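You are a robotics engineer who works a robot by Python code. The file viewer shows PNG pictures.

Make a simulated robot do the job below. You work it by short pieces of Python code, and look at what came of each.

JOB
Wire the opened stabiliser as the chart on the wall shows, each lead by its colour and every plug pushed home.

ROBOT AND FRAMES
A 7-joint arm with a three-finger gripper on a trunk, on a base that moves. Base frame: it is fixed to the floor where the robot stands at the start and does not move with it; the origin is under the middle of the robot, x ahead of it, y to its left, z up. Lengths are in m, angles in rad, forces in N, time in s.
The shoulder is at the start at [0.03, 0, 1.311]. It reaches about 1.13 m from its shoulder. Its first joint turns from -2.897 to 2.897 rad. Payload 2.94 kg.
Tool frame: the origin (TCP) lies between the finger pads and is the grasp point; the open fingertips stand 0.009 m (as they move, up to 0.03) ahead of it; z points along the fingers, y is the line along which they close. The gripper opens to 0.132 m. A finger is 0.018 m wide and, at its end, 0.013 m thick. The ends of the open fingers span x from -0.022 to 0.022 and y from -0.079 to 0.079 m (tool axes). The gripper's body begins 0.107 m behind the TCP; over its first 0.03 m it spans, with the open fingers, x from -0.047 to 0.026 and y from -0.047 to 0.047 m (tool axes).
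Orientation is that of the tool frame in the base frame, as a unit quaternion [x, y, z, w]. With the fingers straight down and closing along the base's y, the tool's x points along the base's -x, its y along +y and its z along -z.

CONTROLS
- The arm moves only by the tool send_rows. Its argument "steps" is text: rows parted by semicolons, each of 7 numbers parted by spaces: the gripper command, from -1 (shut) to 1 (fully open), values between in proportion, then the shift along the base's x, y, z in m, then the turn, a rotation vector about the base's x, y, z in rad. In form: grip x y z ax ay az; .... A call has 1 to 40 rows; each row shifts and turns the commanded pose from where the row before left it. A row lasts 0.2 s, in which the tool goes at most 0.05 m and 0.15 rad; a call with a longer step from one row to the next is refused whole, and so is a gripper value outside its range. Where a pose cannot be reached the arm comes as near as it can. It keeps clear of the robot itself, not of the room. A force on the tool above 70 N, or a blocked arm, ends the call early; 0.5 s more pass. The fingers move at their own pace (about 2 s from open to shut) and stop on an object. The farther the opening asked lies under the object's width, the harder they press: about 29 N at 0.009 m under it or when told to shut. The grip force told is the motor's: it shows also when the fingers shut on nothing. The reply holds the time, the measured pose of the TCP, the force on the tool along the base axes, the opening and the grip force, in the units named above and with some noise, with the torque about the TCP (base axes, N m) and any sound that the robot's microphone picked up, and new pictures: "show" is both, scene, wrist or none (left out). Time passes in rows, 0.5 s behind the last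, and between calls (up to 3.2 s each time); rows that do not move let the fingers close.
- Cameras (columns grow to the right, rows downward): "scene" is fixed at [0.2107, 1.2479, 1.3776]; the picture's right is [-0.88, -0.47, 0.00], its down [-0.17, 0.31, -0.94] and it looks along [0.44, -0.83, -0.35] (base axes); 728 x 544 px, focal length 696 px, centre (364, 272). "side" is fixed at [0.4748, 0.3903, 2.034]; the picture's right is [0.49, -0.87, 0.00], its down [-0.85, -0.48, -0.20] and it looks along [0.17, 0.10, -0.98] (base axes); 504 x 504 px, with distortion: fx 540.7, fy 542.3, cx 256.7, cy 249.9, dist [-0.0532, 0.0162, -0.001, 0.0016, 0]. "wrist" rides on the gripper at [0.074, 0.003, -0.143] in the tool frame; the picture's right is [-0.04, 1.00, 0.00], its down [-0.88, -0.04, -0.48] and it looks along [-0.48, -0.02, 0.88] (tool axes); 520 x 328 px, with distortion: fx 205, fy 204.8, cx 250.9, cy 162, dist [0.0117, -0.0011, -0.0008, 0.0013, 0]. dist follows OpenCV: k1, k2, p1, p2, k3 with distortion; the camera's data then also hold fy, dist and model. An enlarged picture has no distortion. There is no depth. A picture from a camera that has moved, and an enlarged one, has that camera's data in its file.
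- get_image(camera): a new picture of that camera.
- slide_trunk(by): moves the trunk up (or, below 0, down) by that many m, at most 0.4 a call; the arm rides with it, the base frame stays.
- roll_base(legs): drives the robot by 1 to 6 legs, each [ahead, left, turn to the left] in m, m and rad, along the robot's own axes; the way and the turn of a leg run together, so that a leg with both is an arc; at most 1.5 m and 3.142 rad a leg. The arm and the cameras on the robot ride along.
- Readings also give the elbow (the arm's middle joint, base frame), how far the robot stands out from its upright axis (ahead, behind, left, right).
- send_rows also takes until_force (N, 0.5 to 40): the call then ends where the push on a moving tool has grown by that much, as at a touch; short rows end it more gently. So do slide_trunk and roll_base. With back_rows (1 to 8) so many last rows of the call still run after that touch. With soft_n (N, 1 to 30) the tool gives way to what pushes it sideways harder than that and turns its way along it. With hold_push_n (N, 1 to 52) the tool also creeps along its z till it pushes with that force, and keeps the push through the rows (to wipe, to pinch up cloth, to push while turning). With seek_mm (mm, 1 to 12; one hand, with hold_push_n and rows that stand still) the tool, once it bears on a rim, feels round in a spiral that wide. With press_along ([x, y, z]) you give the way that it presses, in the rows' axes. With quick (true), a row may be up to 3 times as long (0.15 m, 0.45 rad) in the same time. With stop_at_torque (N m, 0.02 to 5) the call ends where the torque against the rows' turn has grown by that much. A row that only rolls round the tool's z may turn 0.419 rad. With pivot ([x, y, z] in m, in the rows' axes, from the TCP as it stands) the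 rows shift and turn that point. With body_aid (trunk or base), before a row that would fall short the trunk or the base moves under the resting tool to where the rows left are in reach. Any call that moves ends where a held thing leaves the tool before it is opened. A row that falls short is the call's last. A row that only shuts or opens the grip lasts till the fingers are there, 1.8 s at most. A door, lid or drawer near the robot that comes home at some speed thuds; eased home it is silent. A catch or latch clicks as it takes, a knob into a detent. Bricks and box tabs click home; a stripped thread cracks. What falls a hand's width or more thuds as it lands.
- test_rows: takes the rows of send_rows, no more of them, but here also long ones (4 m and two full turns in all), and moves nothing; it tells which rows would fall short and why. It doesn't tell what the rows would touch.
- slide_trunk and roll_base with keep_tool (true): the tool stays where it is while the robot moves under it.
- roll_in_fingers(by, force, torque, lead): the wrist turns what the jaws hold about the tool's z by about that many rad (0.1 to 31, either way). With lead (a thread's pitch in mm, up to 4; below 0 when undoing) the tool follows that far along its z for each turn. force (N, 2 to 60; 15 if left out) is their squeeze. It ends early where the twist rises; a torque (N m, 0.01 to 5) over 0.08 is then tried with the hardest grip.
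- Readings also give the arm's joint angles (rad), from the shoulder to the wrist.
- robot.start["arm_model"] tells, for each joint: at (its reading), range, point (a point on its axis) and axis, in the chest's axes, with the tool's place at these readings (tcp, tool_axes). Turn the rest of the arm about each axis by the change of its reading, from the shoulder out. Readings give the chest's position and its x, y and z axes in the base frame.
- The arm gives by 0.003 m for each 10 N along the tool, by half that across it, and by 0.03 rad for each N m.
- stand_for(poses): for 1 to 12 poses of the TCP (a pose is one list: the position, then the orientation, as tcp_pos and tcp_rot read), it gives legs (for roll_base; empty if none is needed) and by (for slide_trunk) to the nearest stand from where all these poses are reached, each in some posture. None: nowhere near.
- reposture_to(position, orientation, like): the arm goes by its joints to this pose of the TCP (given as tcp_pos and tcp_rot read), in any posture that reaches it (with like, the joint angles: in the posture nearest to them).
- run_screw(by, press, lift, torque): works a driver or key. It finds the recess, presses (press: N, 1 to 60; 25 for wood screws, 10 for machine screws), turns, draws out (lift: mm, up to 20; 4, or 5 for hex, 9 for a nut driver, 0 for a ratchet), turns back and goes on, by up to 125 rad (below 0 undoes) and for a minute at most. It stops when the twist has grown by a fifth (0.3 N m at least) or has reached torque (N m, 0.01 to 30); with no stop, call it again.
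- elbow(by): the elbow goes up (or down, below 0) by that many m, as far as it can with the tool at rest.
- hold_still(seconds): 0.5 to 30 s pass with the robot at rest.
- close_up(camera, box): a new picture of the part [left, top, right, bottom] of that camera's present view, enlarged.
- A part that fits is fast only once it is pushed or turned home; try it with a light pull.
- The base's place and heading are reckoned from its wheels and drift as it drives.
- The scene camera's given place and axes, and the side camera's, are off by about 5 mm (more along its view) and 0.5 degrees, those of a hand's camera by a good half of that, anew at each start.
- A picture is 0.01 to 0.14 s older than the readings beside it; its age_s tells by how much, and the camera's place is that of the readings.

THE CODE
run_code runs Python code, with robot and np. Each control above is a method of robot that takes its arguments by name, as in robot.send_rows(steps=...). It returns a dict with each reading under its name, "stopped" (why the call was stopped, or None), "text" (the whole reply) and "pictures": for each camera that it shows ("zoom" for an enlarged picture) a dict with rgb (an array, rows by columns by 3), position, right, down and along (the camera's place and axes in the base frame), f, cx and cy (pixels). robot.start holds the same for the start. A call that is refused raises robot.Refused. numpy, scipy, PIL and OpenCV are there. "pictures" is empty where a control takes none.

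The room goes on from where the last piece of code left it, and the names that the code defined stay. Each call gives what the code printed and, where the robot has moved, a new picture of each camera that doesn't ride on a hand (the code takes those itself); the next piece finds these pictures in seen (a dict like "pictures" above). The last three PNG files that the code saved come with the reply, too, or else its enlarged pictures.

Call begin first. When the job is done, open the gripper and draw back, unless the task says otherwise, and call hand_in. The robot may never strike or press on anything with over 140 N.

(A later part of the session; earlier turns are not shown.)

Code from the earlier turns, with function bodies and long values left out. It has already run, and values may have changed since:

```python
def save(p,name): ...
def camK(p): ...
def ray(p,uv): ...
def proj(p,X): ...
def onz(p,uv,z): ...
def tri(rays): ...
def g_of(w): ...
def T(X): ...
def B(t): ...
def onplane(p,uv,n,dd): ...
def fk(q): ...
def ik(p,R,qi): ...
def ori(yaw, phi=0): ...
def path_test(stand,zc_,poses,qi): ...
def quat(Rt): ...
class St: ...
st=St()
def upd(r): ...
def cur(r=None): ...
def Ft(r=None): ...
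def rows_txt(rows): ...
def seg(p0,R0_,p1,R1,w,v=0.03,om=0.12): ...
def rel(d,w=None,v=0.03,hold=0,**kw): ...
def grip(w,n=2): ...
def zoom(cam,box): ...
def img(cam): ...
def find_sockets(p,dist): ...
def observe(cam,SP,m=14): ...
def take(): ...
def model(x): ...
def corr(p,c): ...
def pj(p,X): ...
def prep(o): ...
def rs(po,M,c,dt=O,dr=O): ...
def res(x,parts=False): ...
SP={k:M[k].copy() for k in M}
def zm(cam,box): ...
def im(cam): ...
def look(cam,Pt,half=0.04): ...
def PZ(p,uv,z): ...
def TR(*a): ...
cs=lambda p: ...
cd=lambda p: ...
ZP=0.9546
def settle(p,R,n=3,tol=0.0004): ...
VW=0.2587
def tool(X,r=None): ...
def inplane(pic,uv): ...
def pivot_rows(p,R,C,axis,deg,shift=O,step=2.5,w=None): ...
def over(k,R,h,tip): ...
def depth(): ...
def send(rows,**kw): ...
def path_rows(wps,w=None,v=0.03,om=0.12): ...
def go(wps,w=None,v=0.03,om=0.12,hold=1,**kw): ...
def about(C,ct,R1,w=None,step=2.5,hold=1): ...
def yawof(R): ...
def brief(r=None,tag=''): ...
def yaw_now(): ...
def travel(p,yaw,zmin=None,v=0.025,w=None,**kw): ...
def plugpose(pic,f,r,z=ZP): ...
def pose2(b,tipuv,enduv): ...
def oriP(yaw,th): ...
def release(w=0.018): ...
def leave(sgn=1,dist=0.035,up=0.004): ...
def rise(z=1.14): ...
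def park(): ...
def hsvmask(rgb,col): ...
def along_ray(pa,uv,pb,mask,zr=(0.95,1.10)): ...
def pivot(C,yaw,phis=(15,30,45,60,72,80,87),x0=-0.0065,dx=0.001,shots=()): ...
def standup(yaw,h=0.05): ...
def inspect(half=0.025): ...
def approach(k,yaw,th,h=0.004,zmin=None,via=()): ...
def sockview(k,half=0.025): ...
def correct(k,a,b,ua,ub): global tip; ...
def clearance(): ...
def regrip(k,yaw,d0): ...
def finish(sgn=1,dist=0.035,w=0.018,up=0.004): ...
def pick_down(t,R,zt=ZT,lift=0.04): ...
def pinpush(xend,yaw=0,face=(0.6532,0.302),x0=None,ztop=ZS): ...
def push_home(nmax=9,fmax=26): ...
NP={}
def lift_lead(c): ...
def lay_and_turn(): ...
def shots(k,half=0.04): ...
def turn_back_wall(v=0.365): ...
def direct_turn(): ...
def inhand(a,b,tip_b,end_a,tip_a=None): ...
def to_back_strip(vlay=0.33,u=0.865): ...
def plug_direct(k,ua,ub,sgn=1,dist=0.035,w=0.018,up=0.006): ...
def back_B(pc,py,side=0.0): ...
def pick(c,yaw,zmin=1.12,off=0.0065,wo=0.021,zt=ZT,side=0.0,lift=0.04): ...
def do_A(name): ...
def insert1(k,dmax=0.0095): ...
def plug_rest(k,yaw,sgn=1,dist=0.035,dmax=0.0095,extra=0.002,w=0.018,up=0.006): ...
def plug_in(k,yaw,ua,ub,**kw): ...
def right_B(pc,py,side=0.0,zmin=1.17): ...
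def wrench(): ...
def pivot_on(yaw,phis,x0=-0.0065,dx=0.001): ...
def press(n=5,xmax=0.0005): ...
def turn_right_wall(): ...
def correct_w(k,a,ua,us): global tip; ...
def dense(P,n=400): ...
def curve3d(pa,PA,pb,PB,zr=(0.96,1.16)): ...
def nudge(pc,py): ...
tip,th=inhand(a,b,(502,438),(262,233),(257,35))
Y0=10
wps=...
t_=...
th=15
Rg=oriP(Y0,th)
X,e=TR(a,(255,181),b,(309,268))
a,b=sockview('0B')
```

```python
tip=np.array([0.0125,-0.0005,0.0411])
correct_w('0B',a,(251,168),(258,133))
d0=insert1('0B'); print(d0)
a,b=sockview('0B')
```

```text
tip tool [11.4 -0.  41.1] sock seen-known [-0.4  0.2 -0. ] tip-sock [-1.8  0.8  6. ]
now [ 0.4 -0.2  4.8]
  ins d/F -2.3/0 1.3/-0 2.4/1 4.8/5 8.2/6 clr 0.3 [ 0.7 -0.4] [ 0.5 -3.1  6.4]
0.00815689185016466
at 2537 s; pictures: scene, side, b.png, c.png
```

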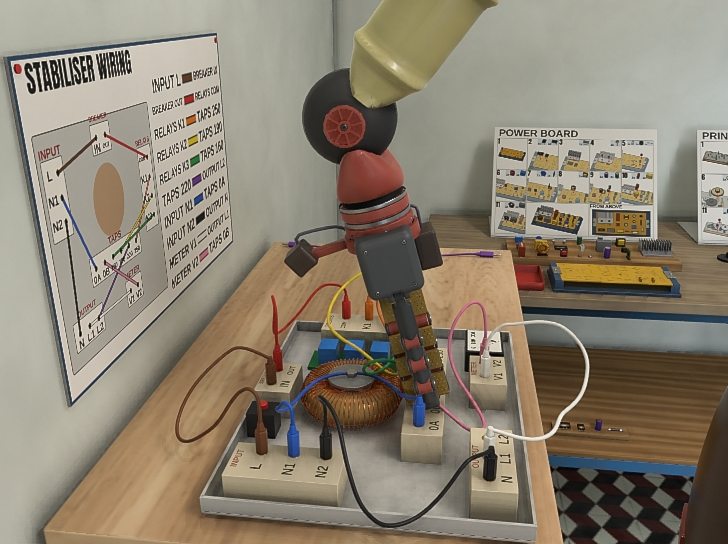

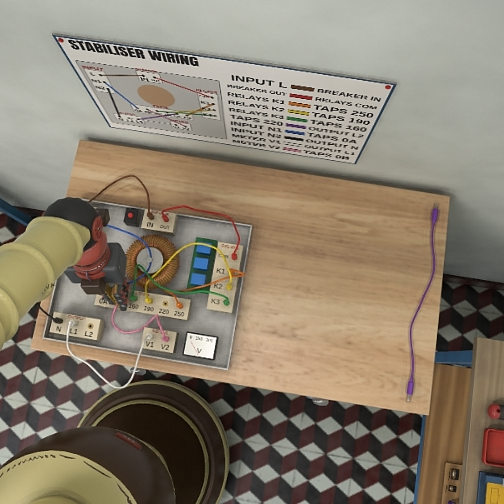

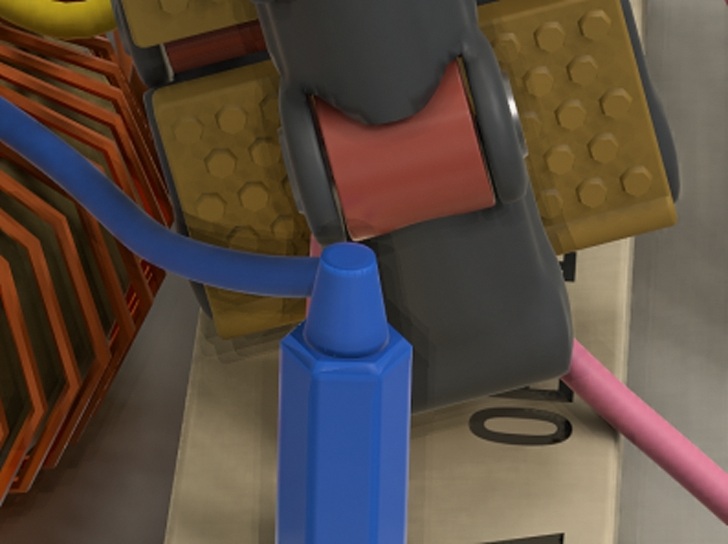

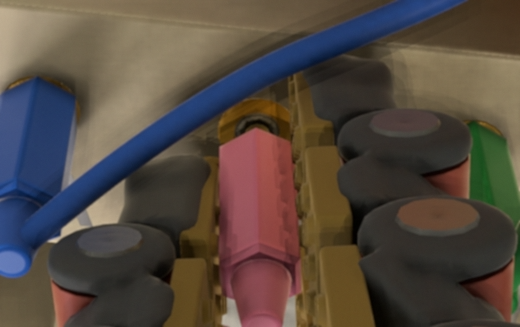

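```python
tip[1]=0
ok=regrip('0B',Y0,d0-0.0025)
if ok:
    grip(0.001,3); print('grip',st.r['grip_width']); ok=push_home(); print('home',ok)
    if ok: release(0.016)
p,R=cur()
save(look('scene',SP['0B']+[-0.01,0,0.025],0.06),'b.png'); save(look('wrist',SP['0B']+[0,0,0.02],0.045),'c.png'); print(st.heard)
```

```text
regrip p [0.6523 0.4883 1.0356] z [ 0. -0. -1.] yaw 10 F [0.1 0.1 0.4] w 16.0 gf 0.0 
grip 0.0073
   >> ['heard: snap']
  push dz/F 0.2/6 3.7/11 6.9/10 7.3/13 7.3/18 7.4/22 Fxy [-4.9  4.5] clr 7.6
home True
open p [0.653  0.4892 1.0298] z [ 0.  0. -1.] yaw 10 F [ 1.4 -0.1 -0.1] w 16.1 gf 0.1 
['heard: snap']
at 2548 s; pictures: scene, side, b.png, c.png
```

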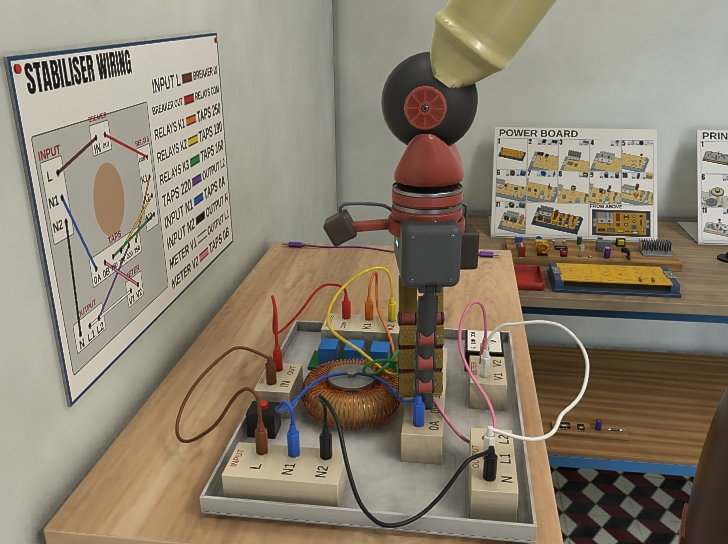

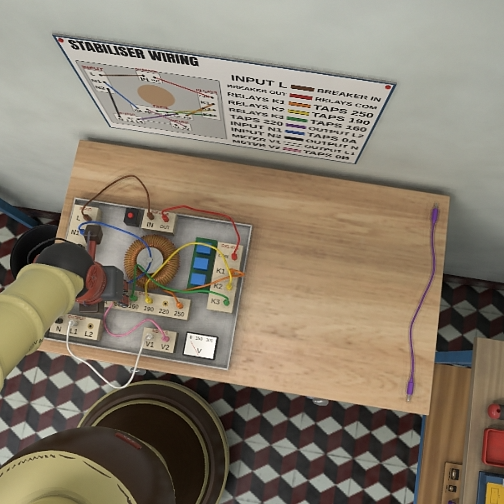

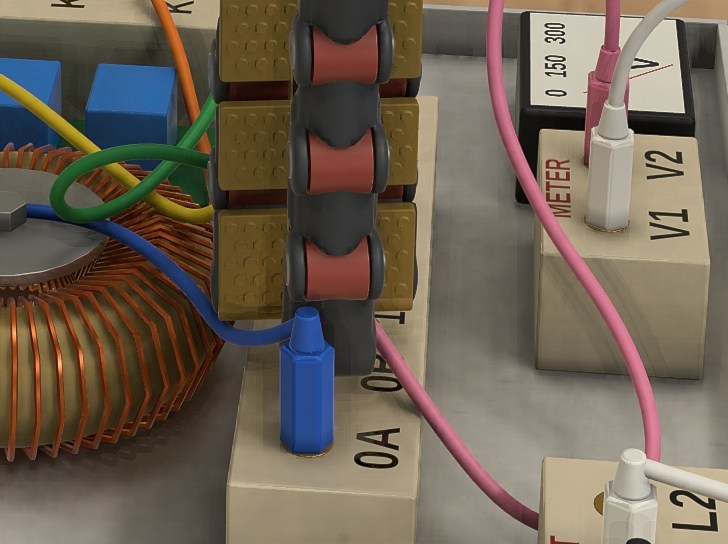

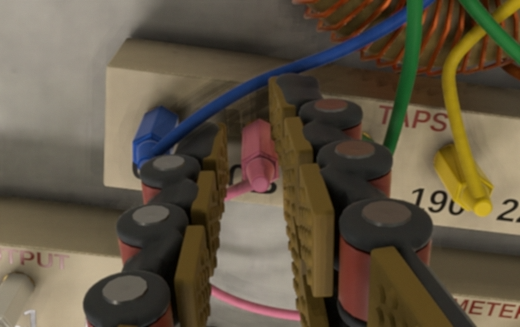

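```python
r=rel([0.001,0,0.04],v=0.002,until_force=2.5,hold=1); brief()
if not r['stopped'] and rise(1.18):
    travel((0.56,0.22,1.20),120,v=0.03,w=0.019)
    pc,py=NP['purple2']
    travel((pc[0]+0.02,pc[1],1.06),180,zmin=1.17,v=0.03); brief()
    a=look('wrist',pc,0.04); save(a,'c.png')
save(look('scene',np.array([0.61,0.46,1.03]),0.1),'b.png'); save(look('side',np.array([0.61,0.46,1.0]),0.14),'a.png'); print(st.heard)
```

```text
p [0.653  0.4877 1.0692] z [-0.  0. -1.] yaw 10 F [ 0.8 -0.3  0.1] w 16.1 gf 0.1 
rise p [0.6539 0.4885 1.1802] z [-0.  0. -1.] yaw 10 F [0.6 0.5 1.3] w 16.1 gf 0.1 
 p [ 0.5878 -0.0976  1.0587] z [-0. -0. -1.] yaw 180 F [-0.1  0.5  1.2] w 19.1 gf 0.0 
['heard: snap']
at 2566 s; pictures: scene, side, c.png, b.png, a.png
```

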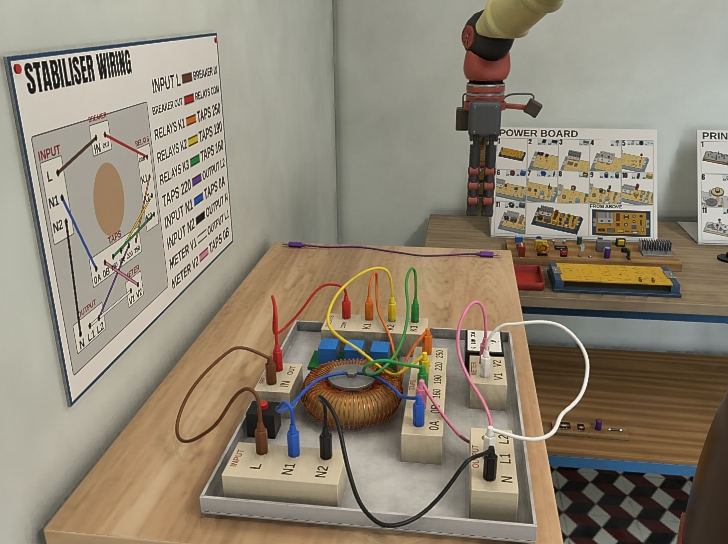

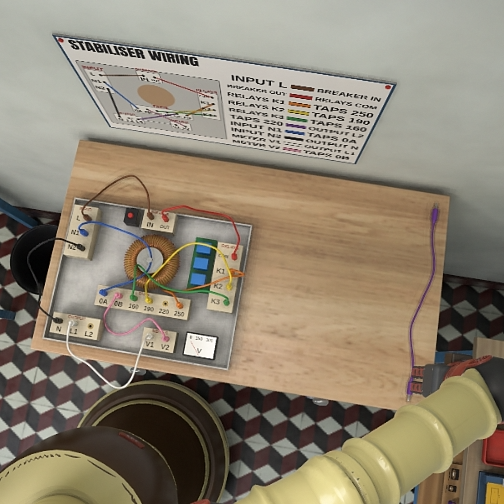

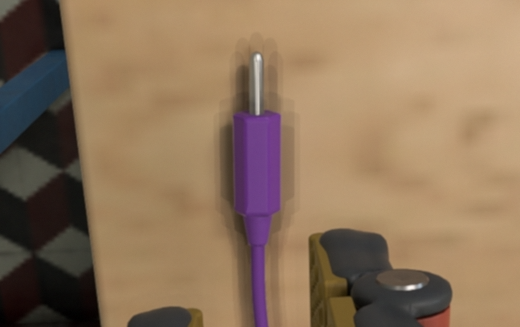

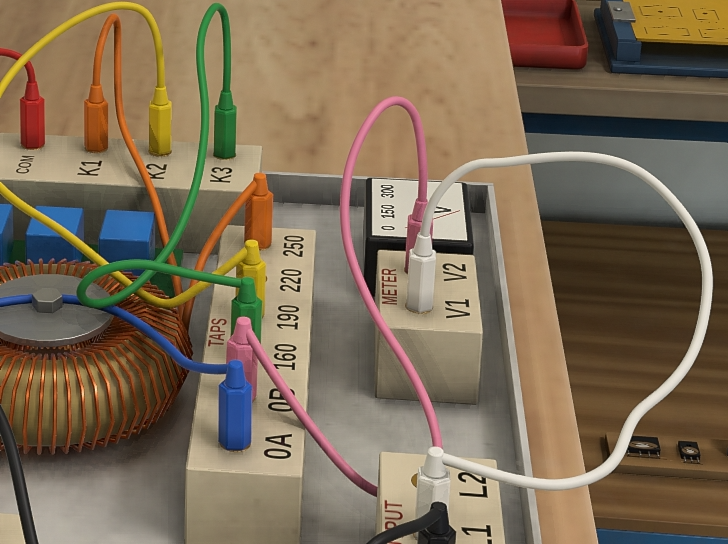

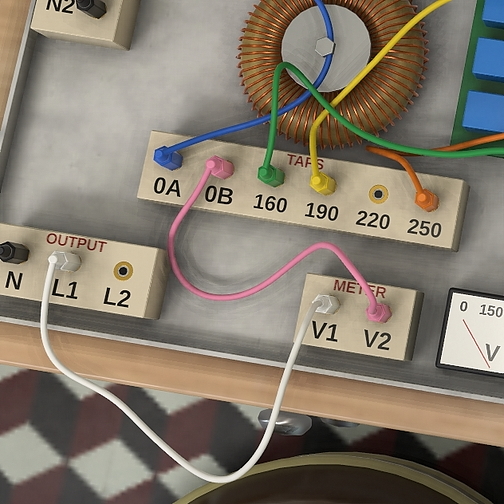

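```python
st.heard=[]
pc,py=plugpose(a,(257,114),(257,213))
ok=pick(pc,py,zmin=1.05,wo=0.019); print(ok)
if ok:
    wps=[((0.57,pc[1]+0.005,1.12),ori(180)),((0.58,pc[1]+0.02,1.25),ori(180)),((0.60,pc[1]+0.05,1.36),ori(180))]
    t_=robot.test_rows(steps=rows_txt(path_rows(wps)[0]))['text']; print(t_)
    if 'every row' in t_:
        go(wps,v=0.015); upd(robot.hold_still(seconds=1)); brief()
p,R=cur(); save(look('wrist',p+R@[0,0,0.02],0.03),'c.png'); print(st.heard)
```

```text
plug len 23.9 [ 0.5707 -0.098   0.9546] yaw 177.2
table p [ 0.5649 -0.0982  0.9788] z [-0.  0. -1.] yaw 177 F [-0.1  0.4  1.5] w 19.1 gf 0.1 STOP:stopped in row 8: the force on the tool changed by as much a
grip 0.0116
True
every row is in reach
 p [ 0.6006 -0.0486  1.3596] z [ 0. -0. -1.] yaw 180 F [-0.3 -0.  -0.5] w 11.6 gf 19.4 
[]
at 2583 s; pictures: scene, side, c.png
```

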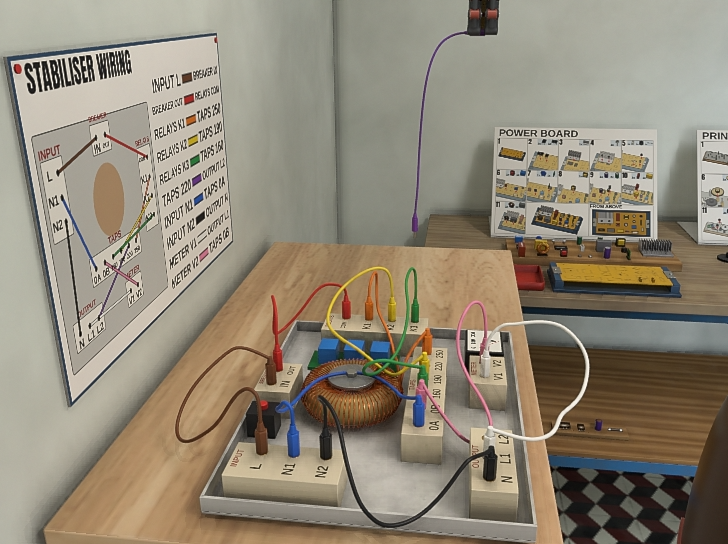

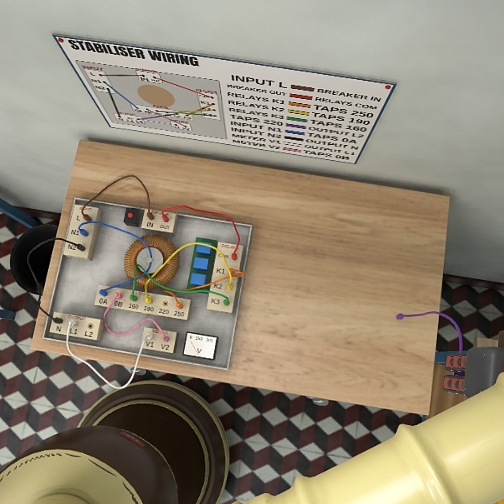

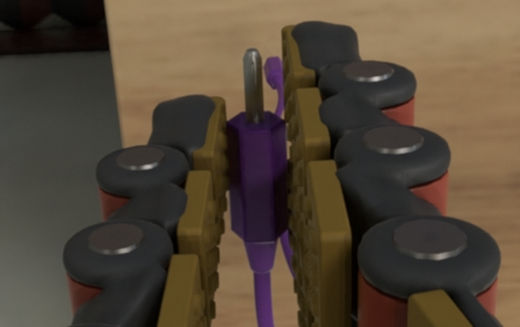

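```python
st.heard=[]
ok=lay_and_turn(); print(ok)
if ok: a,b=inspect()
print(st.heard)
```

```text
wall [-7.8 -0.9 25.3] p [0.6229 0.2578 1.0041] z [-0.  0. -1.] yaw 0 F [-1.1  1.1  1.4] w 11.6 gf 17.7 STOP:stopped in row 11: the force on the tool changed by as much 
  pivot 20:F4 w11.6 | 40:F1 w11.6 | 60:F3 w11.6 | 74:F2 w11.6 | 84:F1 w10.5
  press x-4.3 F3 | x-2.8 F3 | x-1.3 F3 | x-0.2 F4 | x1.7 F5 w 0.0099
up p [0.6155 0.2591 1.0511] z [-0. -0. -1.] yaw 0 F [-0.4 -0.  -0.4] w 9.9 gf 28.9 
True
[]
at 2627 s; pictures: scene, side, b.png, c.png
```

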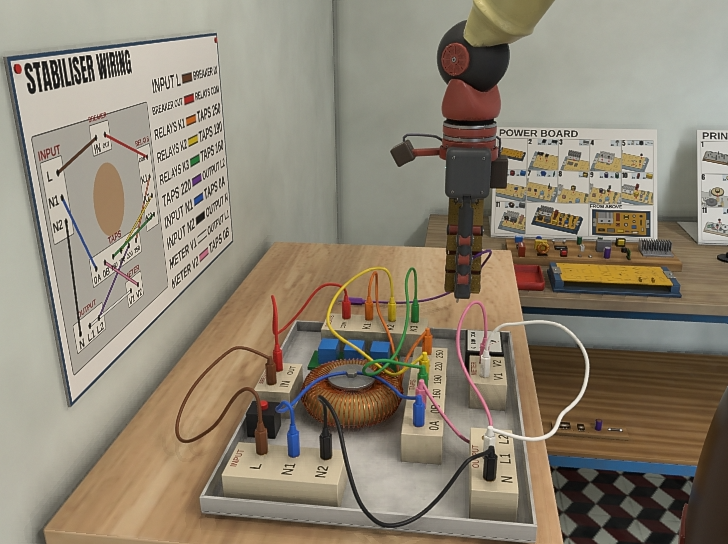

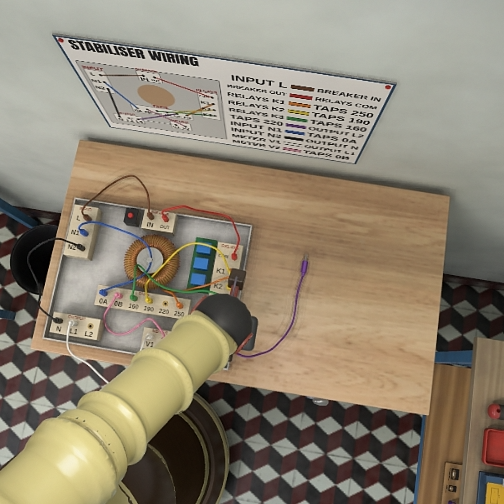

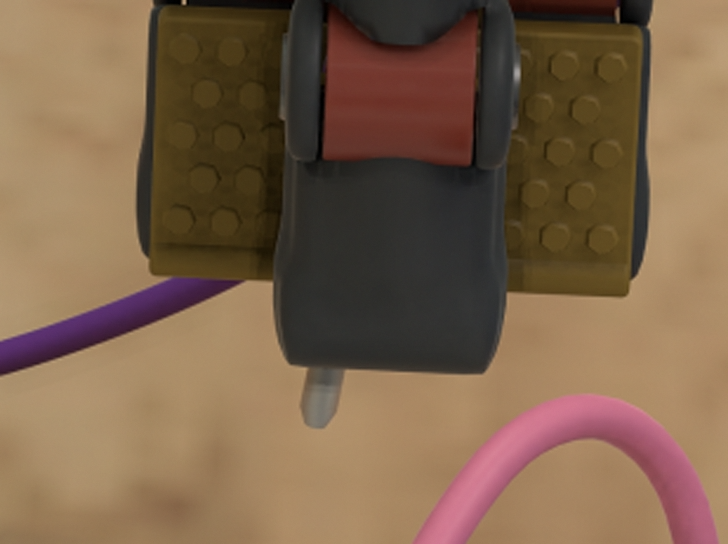

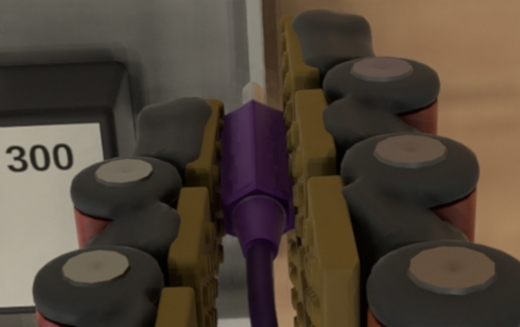

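```python
tip,th=inhand(a,b,(318,427),(260,248),(254,84))
st.heard=[]
for p_,y_ in [((0.615,0.26,1.11),50),((0.63,0.32,1.135),110),((0.65,0.39,1.13),180)]:
    r=travel(p_,y_,v=0.015,until_force=3)
    if r['stopped']: break
Rg=oriP(180,th)
if not r['stopped']: r=go([(over('220',Rg,0.06,tip),Rg),(over('220',Rg,0.03,tip),Rg)],v=0.006,until_force=3)
brief()
a,b=inspect(); save(look('scene',np.array([0.65,0.36,1.04]),0.1),'a.png'); print(st.heard)
```

```text
tip [ 4.3 -0.6 40.8] end [-1.3 -0.3 -4.8] theta 7.0 psi -0.4
 p [0.6512 0.3987 1.0616] z [ 0.12  0.   -0.99] yaw 180 F [ 0.2 -0.4  0. ] w 9.9 gf 28.9 
[]
at 2641 s; pictures: scene, side, b.png, c.png, a.png
```

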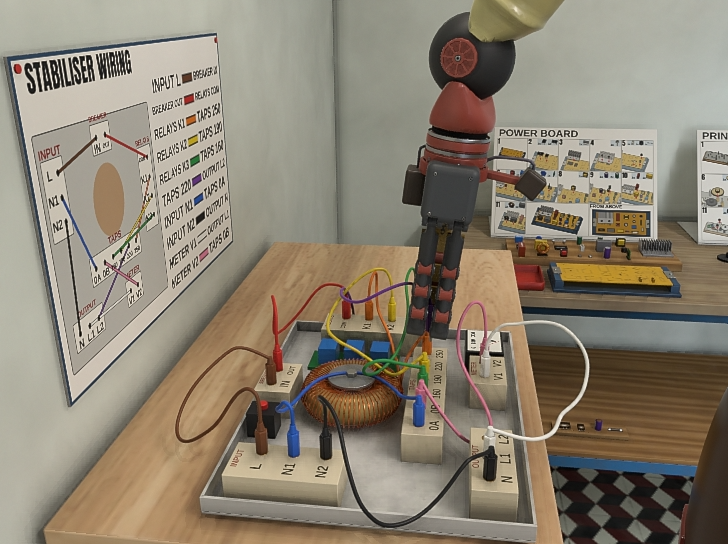

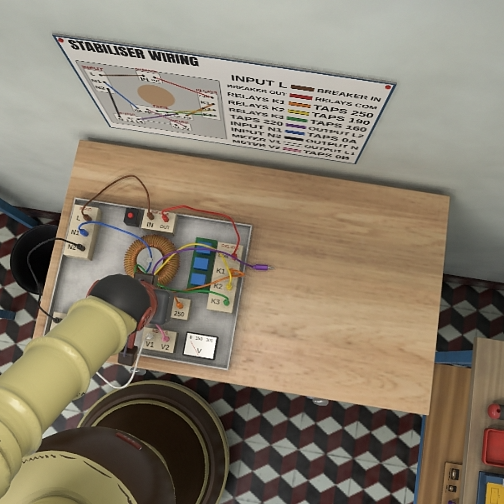

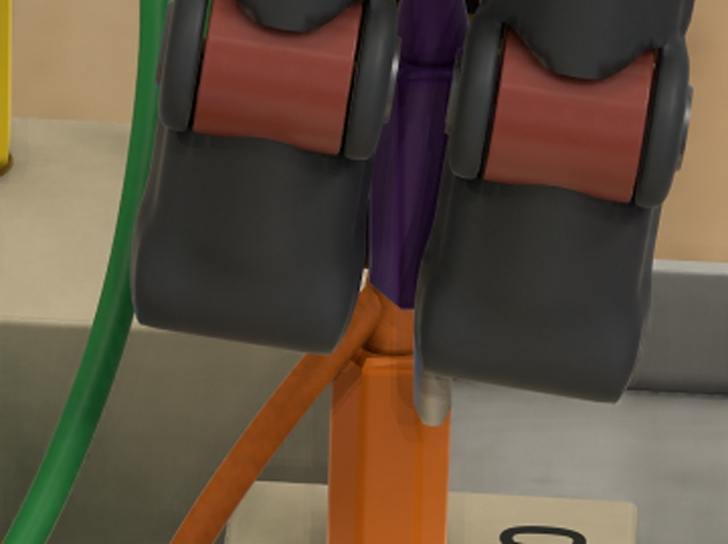

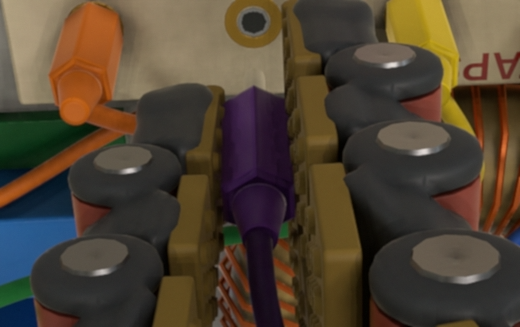

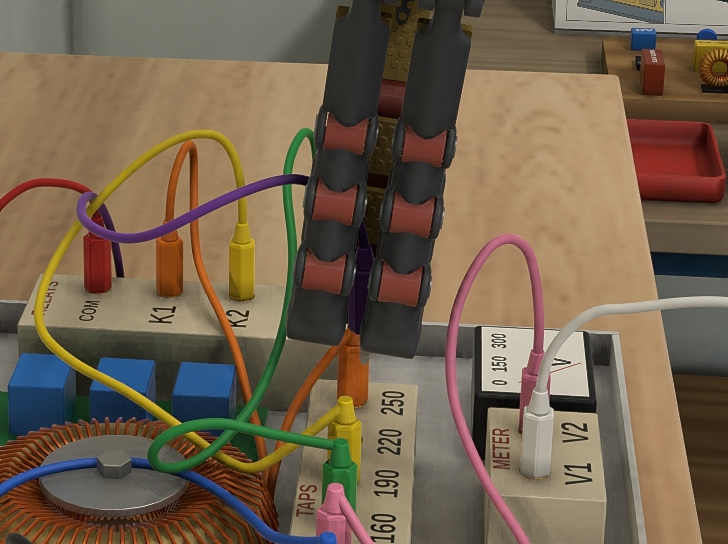

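```python
print(inplane(b,(433,424))*1000)
t2=inplane(b,(433,424)); tip=np.array([t2[0],tip[1],t2[2]])
r=go([(over('220',Rg,0.015,tip),Rg),(over('220',Rg,0.004,tip),Rg)],v=0.003,until_force=3); brief()
a,b=sockview('220'); save(look('side',np.array([0.72,0.29,1.0]),0.12),'a.png')
```

```text
[ 8.5523 -0.     39.1693]
 p [0.6567 0.3996 1.0336] z [ 0.12 -0.   -0.99] yaw 180 F [-0.3  0.2 -1.2] w 9.9 gf 28.8
at 2643 s; pictures: scene, side, b.png, c.png, a.png
```

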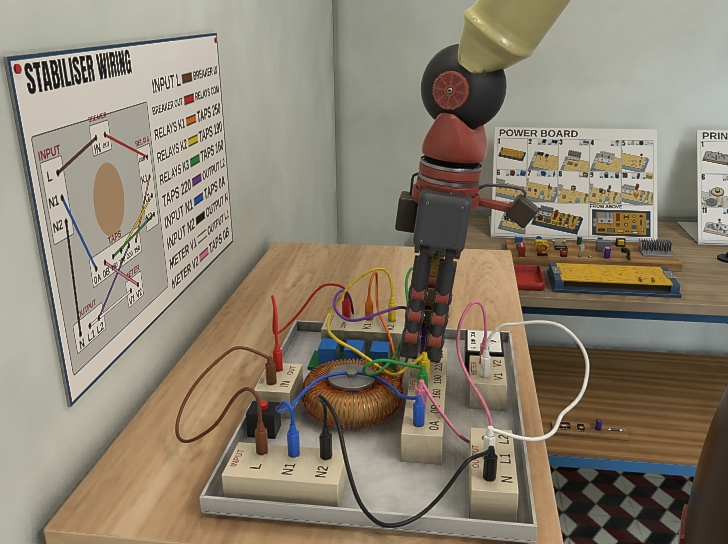

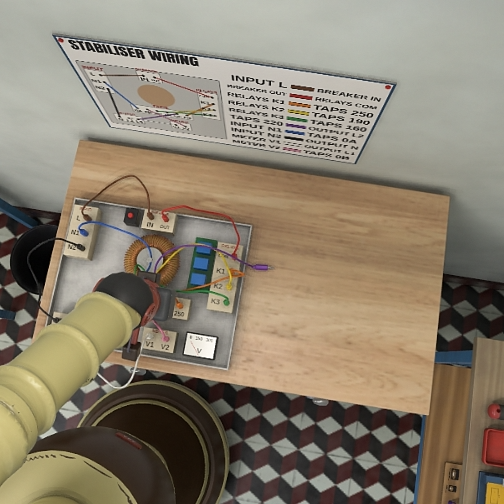

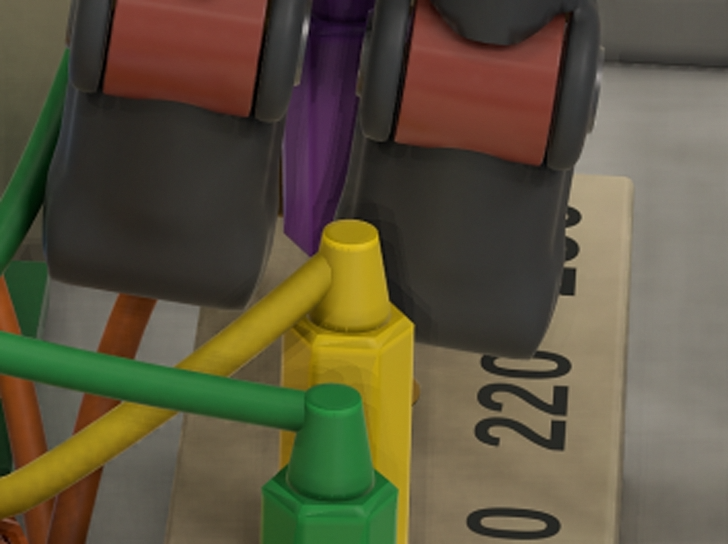

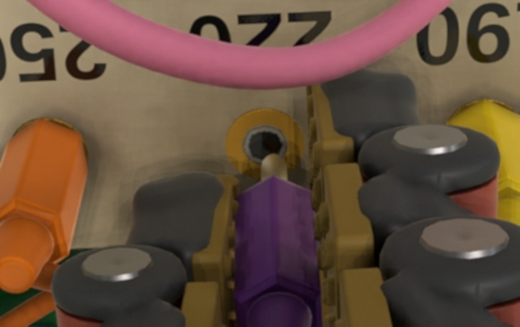

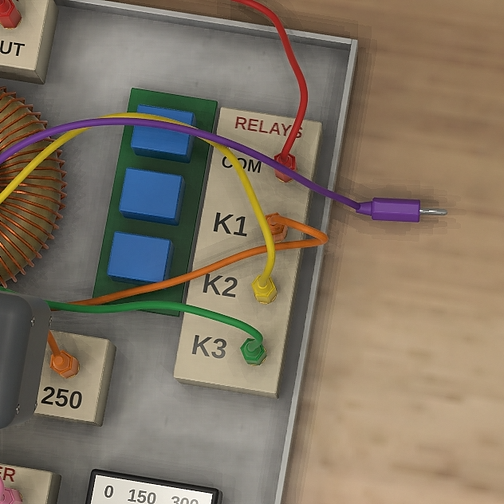

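```python
tip[2]=0.0402
correct_w('220',a,(275,158),(265,145))
d0=insert1('220'); print(d0)
ok=False
if d0>0.005:
    tip[1]=0
    if regrip('220',180,d0-0.0025):
        grip(0.001,3); print('grip',st.r['grip_width']); ok=push_home(); print('home',ok)
        if ok: release(0.016)
save(look('scene',SP['220']+[0.01,0,0.04],0.07),'b.png'); save(look('wrist',SP['220']+[0.0,0,0.03],0.05),'c.png'); print(st.heard)
```

```text
tip tool [ 6.3  0.7 40.2] sock seen-known [ 1.4  0.6 -0. ] tip-sock [1.2 1.3 1.6]
now [-0.3  0.4  0.7]
  ins d/F 1.6/1 3.4/2 7.3/3 clr 1.4 [-0.8 -1.2] [2.8 2.9 2.8]
0.007279878506663562
regrip p [0.6518 0.3982 1.0358] z [-0.01 -0.   -1.  ] yaw 180 F [0.3 0.3 0.4] w 15.8 gf 0.1 
grip 0.0101
   >> ['heard: snap']
  push dz/F 1.2/7 3.3/9 5.1/8 6.9/10 7.0/16 7.0/20 Fxy [-5.2  1.6] clr 8.2
home True
open p [0.648  0.3979 1.0293] z [-0. -0. -1.] yaw 180 F [1.2 0.6 0.3] w 16.0 gf 0.0 
['heard: snap']
at 2658 s; pictures: scene, side, b.png, c.png
```

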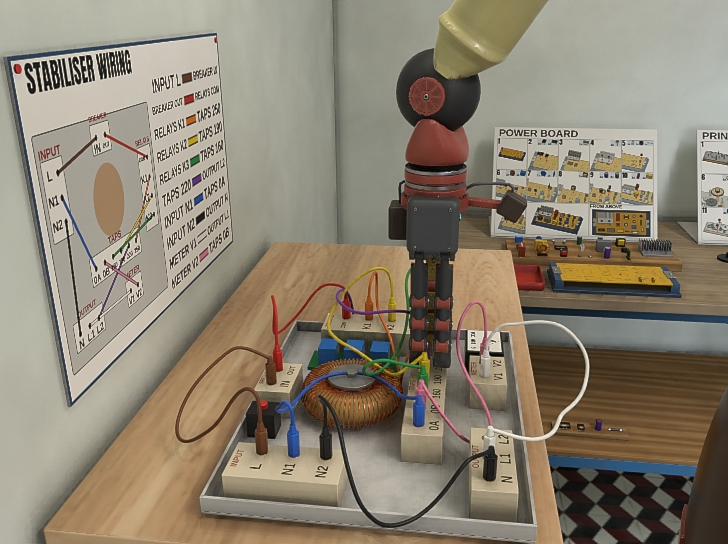

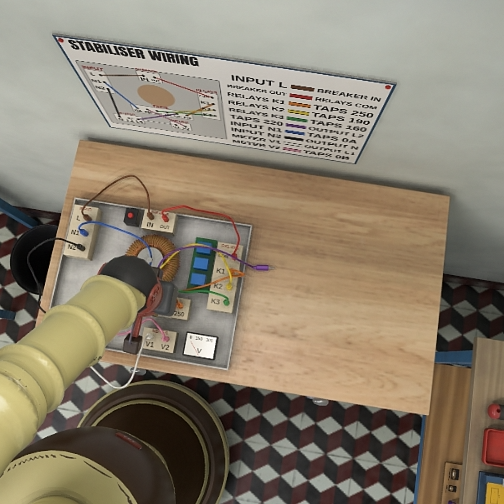

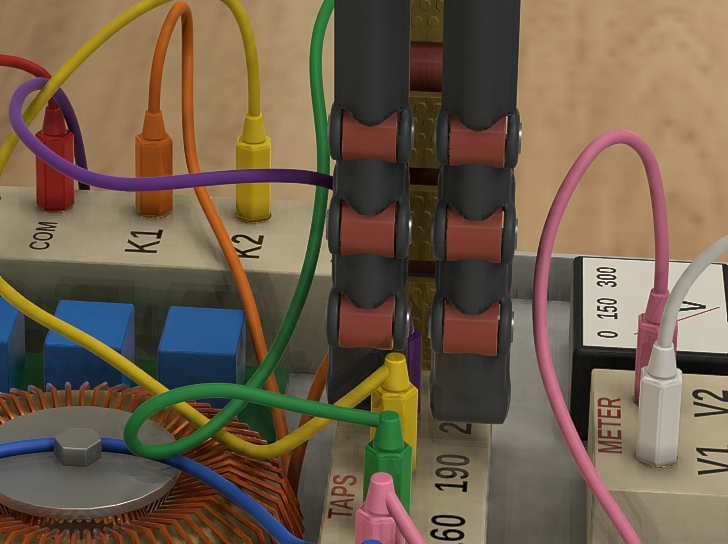

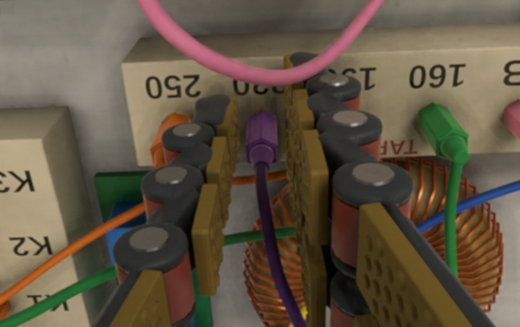

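```python
r=rel([-0.010,0.0005,0.004],v=0.002,until_force=2.5,hold=1); brief()
r=rel([0,0,0.03],v=0.002,until_force=2.5,hold=1); brief()
if not r['stopped']:
    grip(0.024,1)
    if rise(1.17):
        travel((0.72,0.26,1.18),270,zmin=1.18,v=0.025); brief()
        a=look('wrist',np.array([0.745,0.225,ZP]),0.05); save(a,'c.png')
save(look('scene',np.array([0.70,0.33,1.03]),0.1),'b.png'); print(st.heard)
```

```text
p [0.6387 0.3991 1.032 ] z [ 0. -0. -1.] yaw 180 F [1.2 0.2 0.3] w 16.0 gf 0.1 
 p [0.6395 0.3984 1.0631] z [ 0. -0. -1.] yaw 180 F [-0.2  0.2  0.6] w 16.0 gf 0.1 
rise p [0.638  0.3989 1.1709] z [-0.   -0.01 -1.  ] yaw 180 F [0.8 0.5 0.5] w 24.0 gf 0.2 
 p [0.7182 0.2581 1.1792] z [-0.  0. -1.] yaw 270 F [0.3 1.1 0.6] w 24.0 gf 0.1 
['heard: snap']
at 2672 s; pictures: scene, side, c.png, b.png
```

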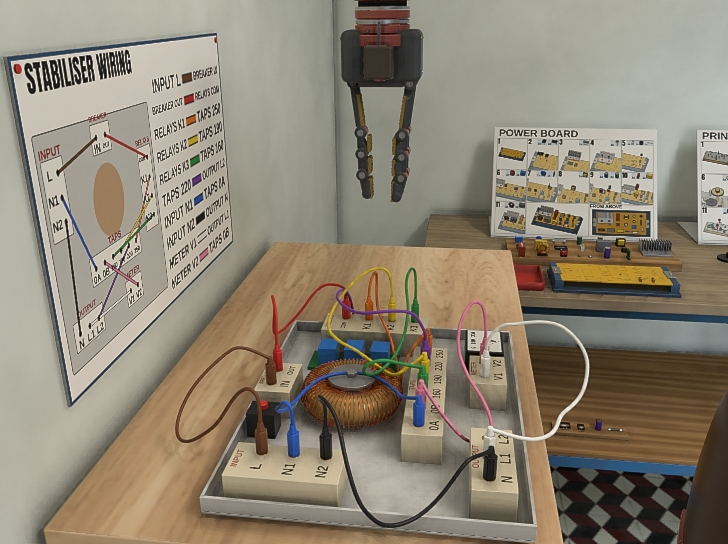

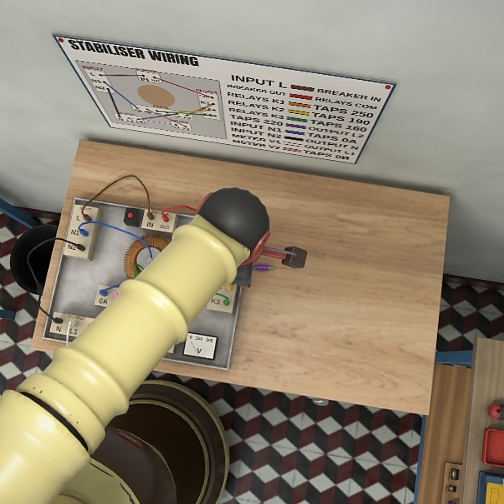

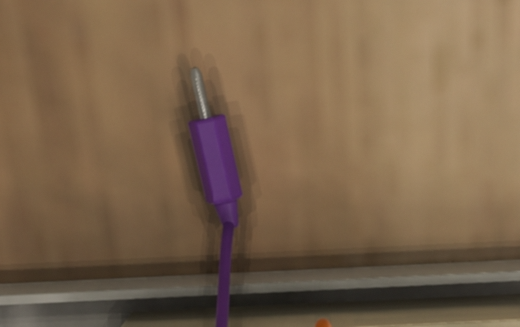

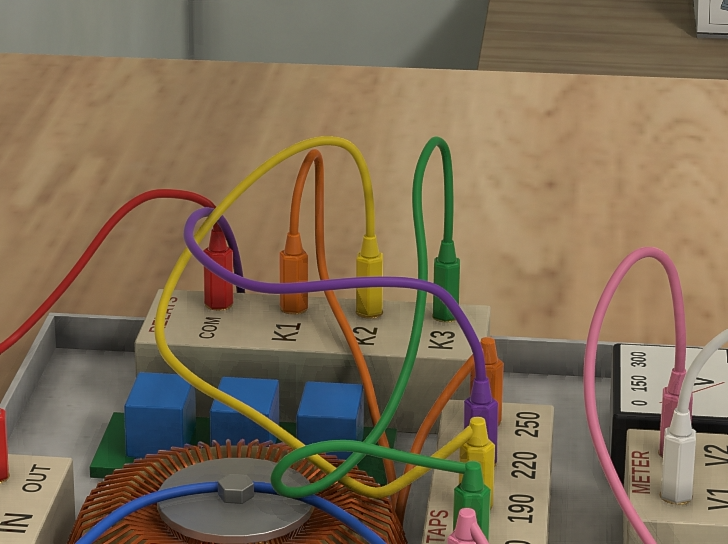

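```python
st.heard=[]
pc,py=plugpose(a,(208,119),(225,200))
ok=pick(pc,py,zmin=1.12,wo=0.021); print(ok)
if ok:
    for p_,y_ in [((0.765,0.22,1.10),py),((0.78,0.27,1.19),270),((0.76,0.33,1.26),240),((0.68,0.33,1.30),180)]:
        r=travel(p_,y_,v=0.012,until_force=2.5)
        if r['stopped']: break
brief(); p,R=cur(); save(look('wrist',p+R@[0,0,0.02],0.03),'c.png'); save(look('scene',np.array([0.68,0.35,1.13]),0.16),'b.png'); print(st.heard)
```

```text
plug len 23.3 [0.758  0.2235 0.9546] yaw 276.6
table p [0.758  0.2177 0.9789] z [ 0.  0. -1.] yaw 276 F [-0.2  0.6  2.3] w 20.5 gf 0.0 STOP:stopped in row 7: the force on the tool changed by as much a
grip 0.0119
True
 p [0.6795 0.3307 1.3002] z [-0.   -0.01 -1.  ] yaw 180 F [-0.2 -0.   0.1] w 11.9 gf 17.3 
[]
at 2699 s; pictures: scene, side, c.png, b.png
```

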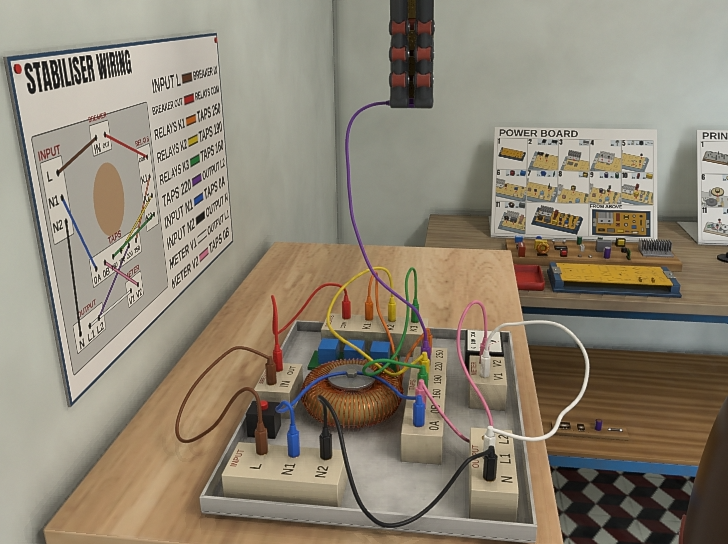

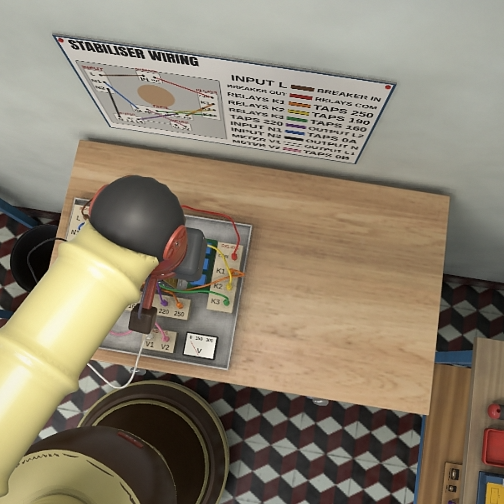

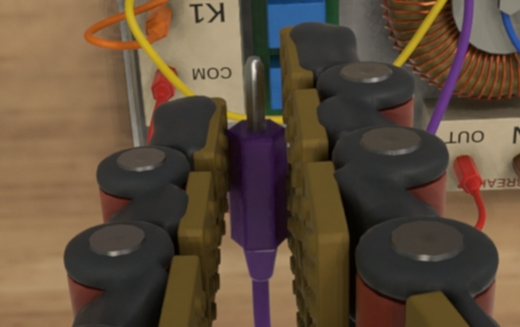

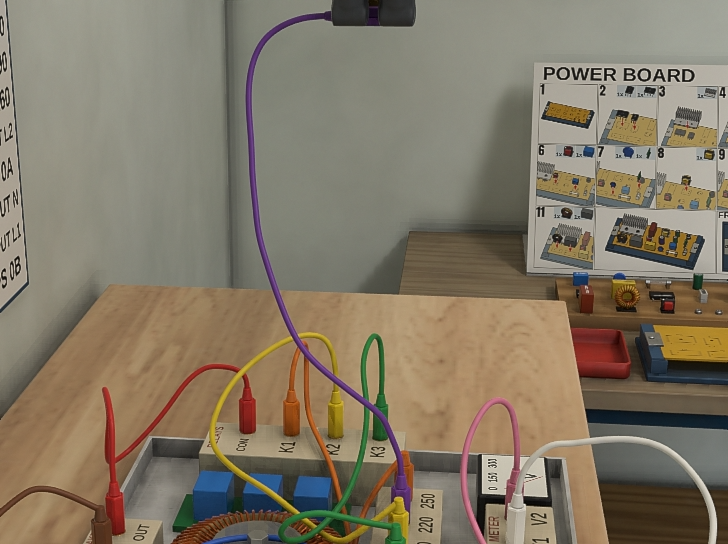

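```python
st.heard=[]
for p_,y_ in [((0.60,0.29,1.28),120),((0.55,0.23,1.20),70),((0.54,0.18,1.09),40),((0.56,0.20,1.05),10),((0.6215,VW,1.045),0)]:
    r=travel(p_,y_,v=0.015,until_force=2.5)
    if r['stopped']: break
brief(); p,R=cur(); save(look('wrist',p+R@[0,0,0.02],0.08),'c.png'); save(look('scene',p+[0.01,0.05,-0.01],0.1),'b.png'); print(st.heard)
```

```text
p [0.6205 0.2588 1.0443] z [ 0.   -0.01 -1.  ] yaw 0 F [-0.2 -0.6 -0.3] w 11.9 gf 17.0 
[]
at 2720 s; pictures: scene, side, c.png, b.png
```

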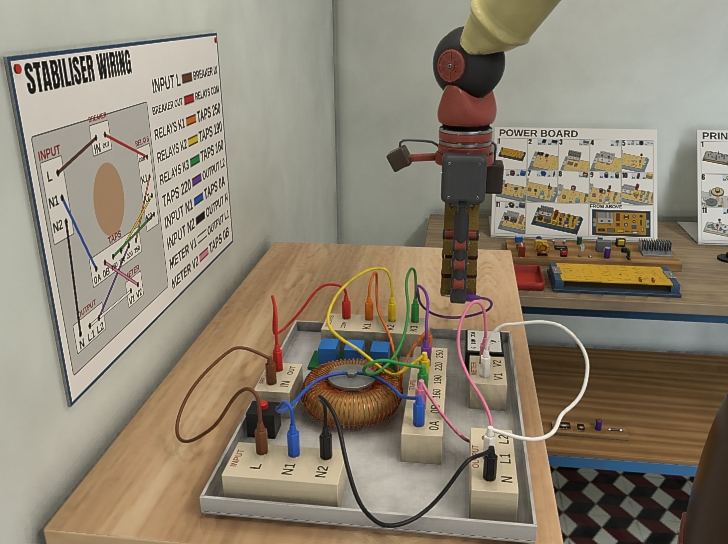

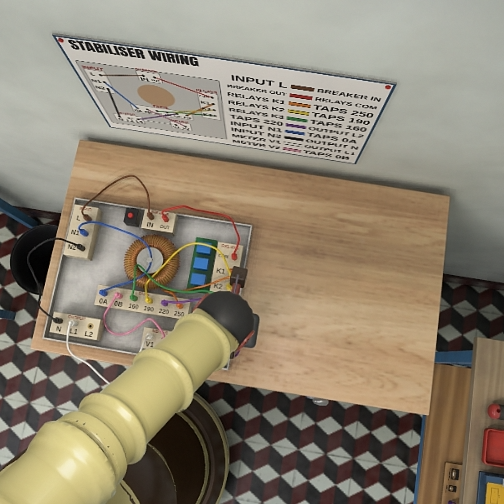

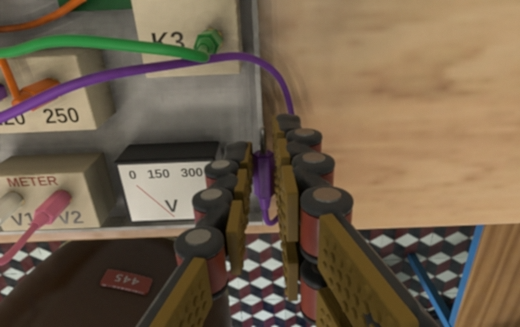

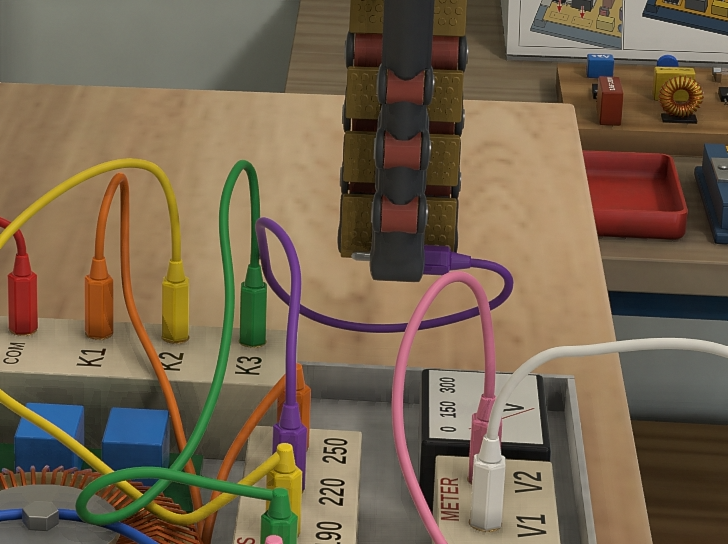

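```python
st.heard=[]
r=go([((0.6215,VW-0.008,1.04),ori(0)),((0.6215,VW-0.008,1.02),ori(0)),((0.6215,VW,1.015),ori(0))],v=0.004,until_force=2.5); brief()
p,R=cur(); save(look('wrist',p+R@[0,0,0.03],0.05),'a.png')
if not r['stopped']:
    ok=turn_right_wall(); print(ok)
a,b=inspect(); print(st.heard)
```

```text
p [0.619  0.2589 1.0168] z [ 0.   -0.01 -1.  ] yaw 0 F [0.2 0.7 0. ] w 11.9 gf 17.3 
wall [-6.8 -0.9 24.2] p [0.6218 0.2577 1.003 ] z [-0.  0. -1.] yaw 360 F [0.4 0.6 2.4] w 11.9 gf 17.0 STOP:stopped in row 11: the force on the tool changed by as much 
  pivot 20:F2 w11.9 | 40:F1 w10.4 | 60:F2 w10.4 | 74:F1 w10.4 | 84:F1 w9.9
  press x-2.9 F2 | x-2.1 F3 | x-0.6 F2 | x1.8 F4 w 0.0099
up p [0.6161 0.261  1.0507] z [-0.  0. -1.] yaw 0 F [ 0.4 -0.   0.7] w 9.9 gf 28.9 
True
[]
at 2746 s; pictures: scene, side, a.png, b.png, c.png
```

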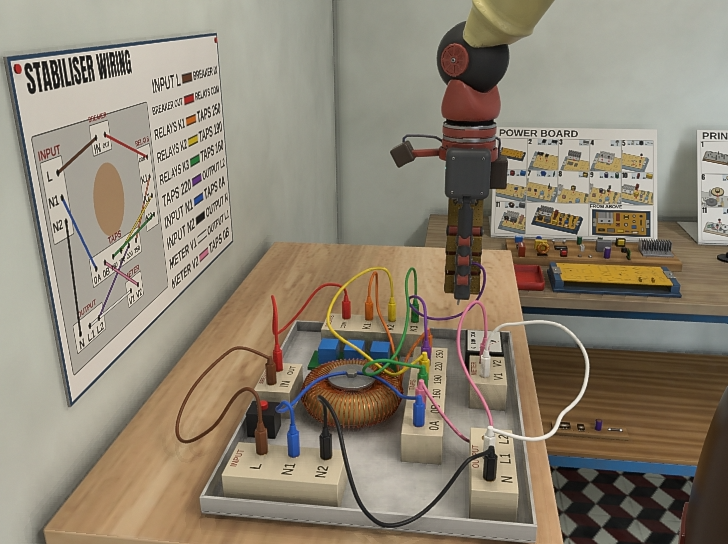

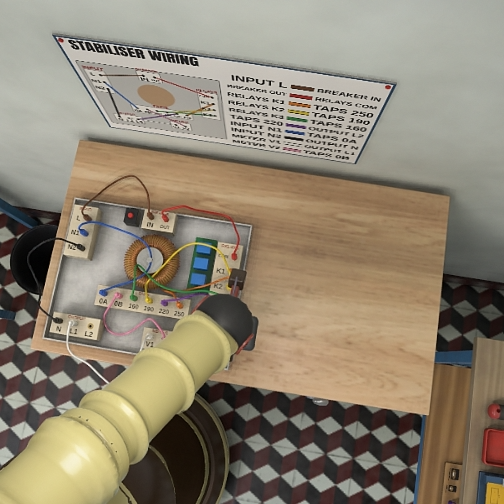

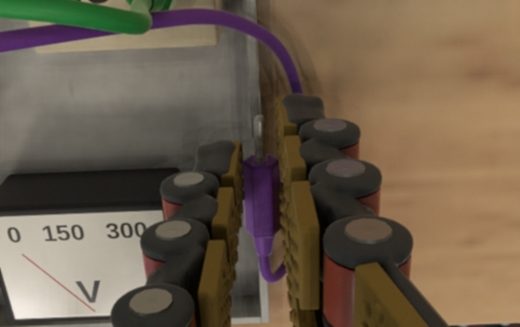

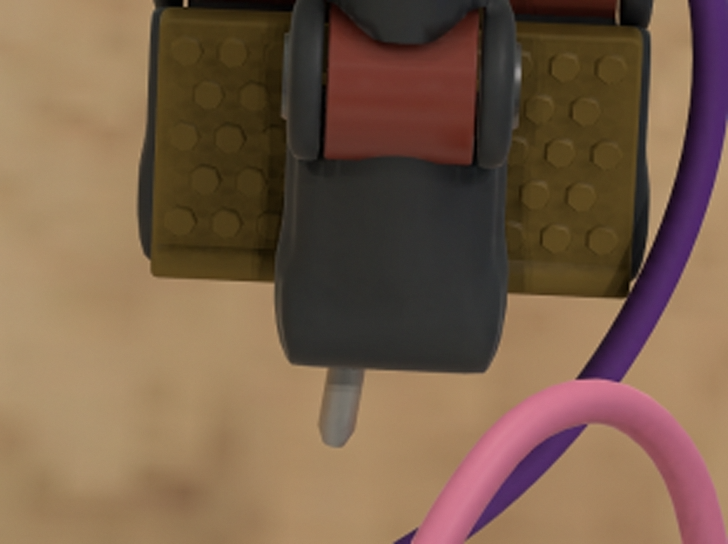

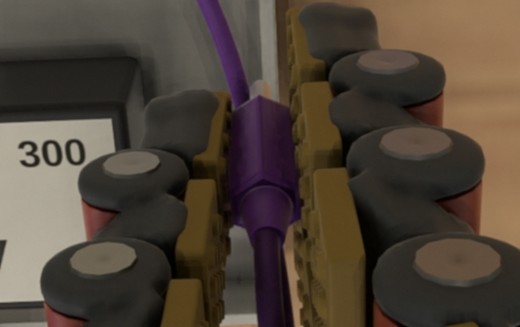

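```python
tip,th=inhand(a,b,(336,445),(267,222),(259,82))
st.heard=[]
for p_,y_ in [((0.62,0.265,1.13),10),((0.65,0.35,1.20),50),((0.655,0.46,1.20),90),((0.61,0.535,1.15),90),((0.587,0.535,1.10),90)]:
    r=travel(p_,y_,v=0.012,until_force=2.5)
    if r['stopped']: break
brief()
a,b=inspect(); save(look('scene',np.array([0.62,0.47,1.06]),0.11),'a.png'); print(st.heard)
```

```text
tip [ 3.2  0.1 43. ] end [ 1.8  1.1 -2.9] theta 1.7 psi -1.3
 p [0.5871 0.5349 1.1005] z [ 0. -0. -1.] yaw 90 F [ 0.4  0.3 -0.6] w 9.9 gf 29.3 
[]
at 2768 s; pictures: scene, side, b.png, c.png, a.png
```

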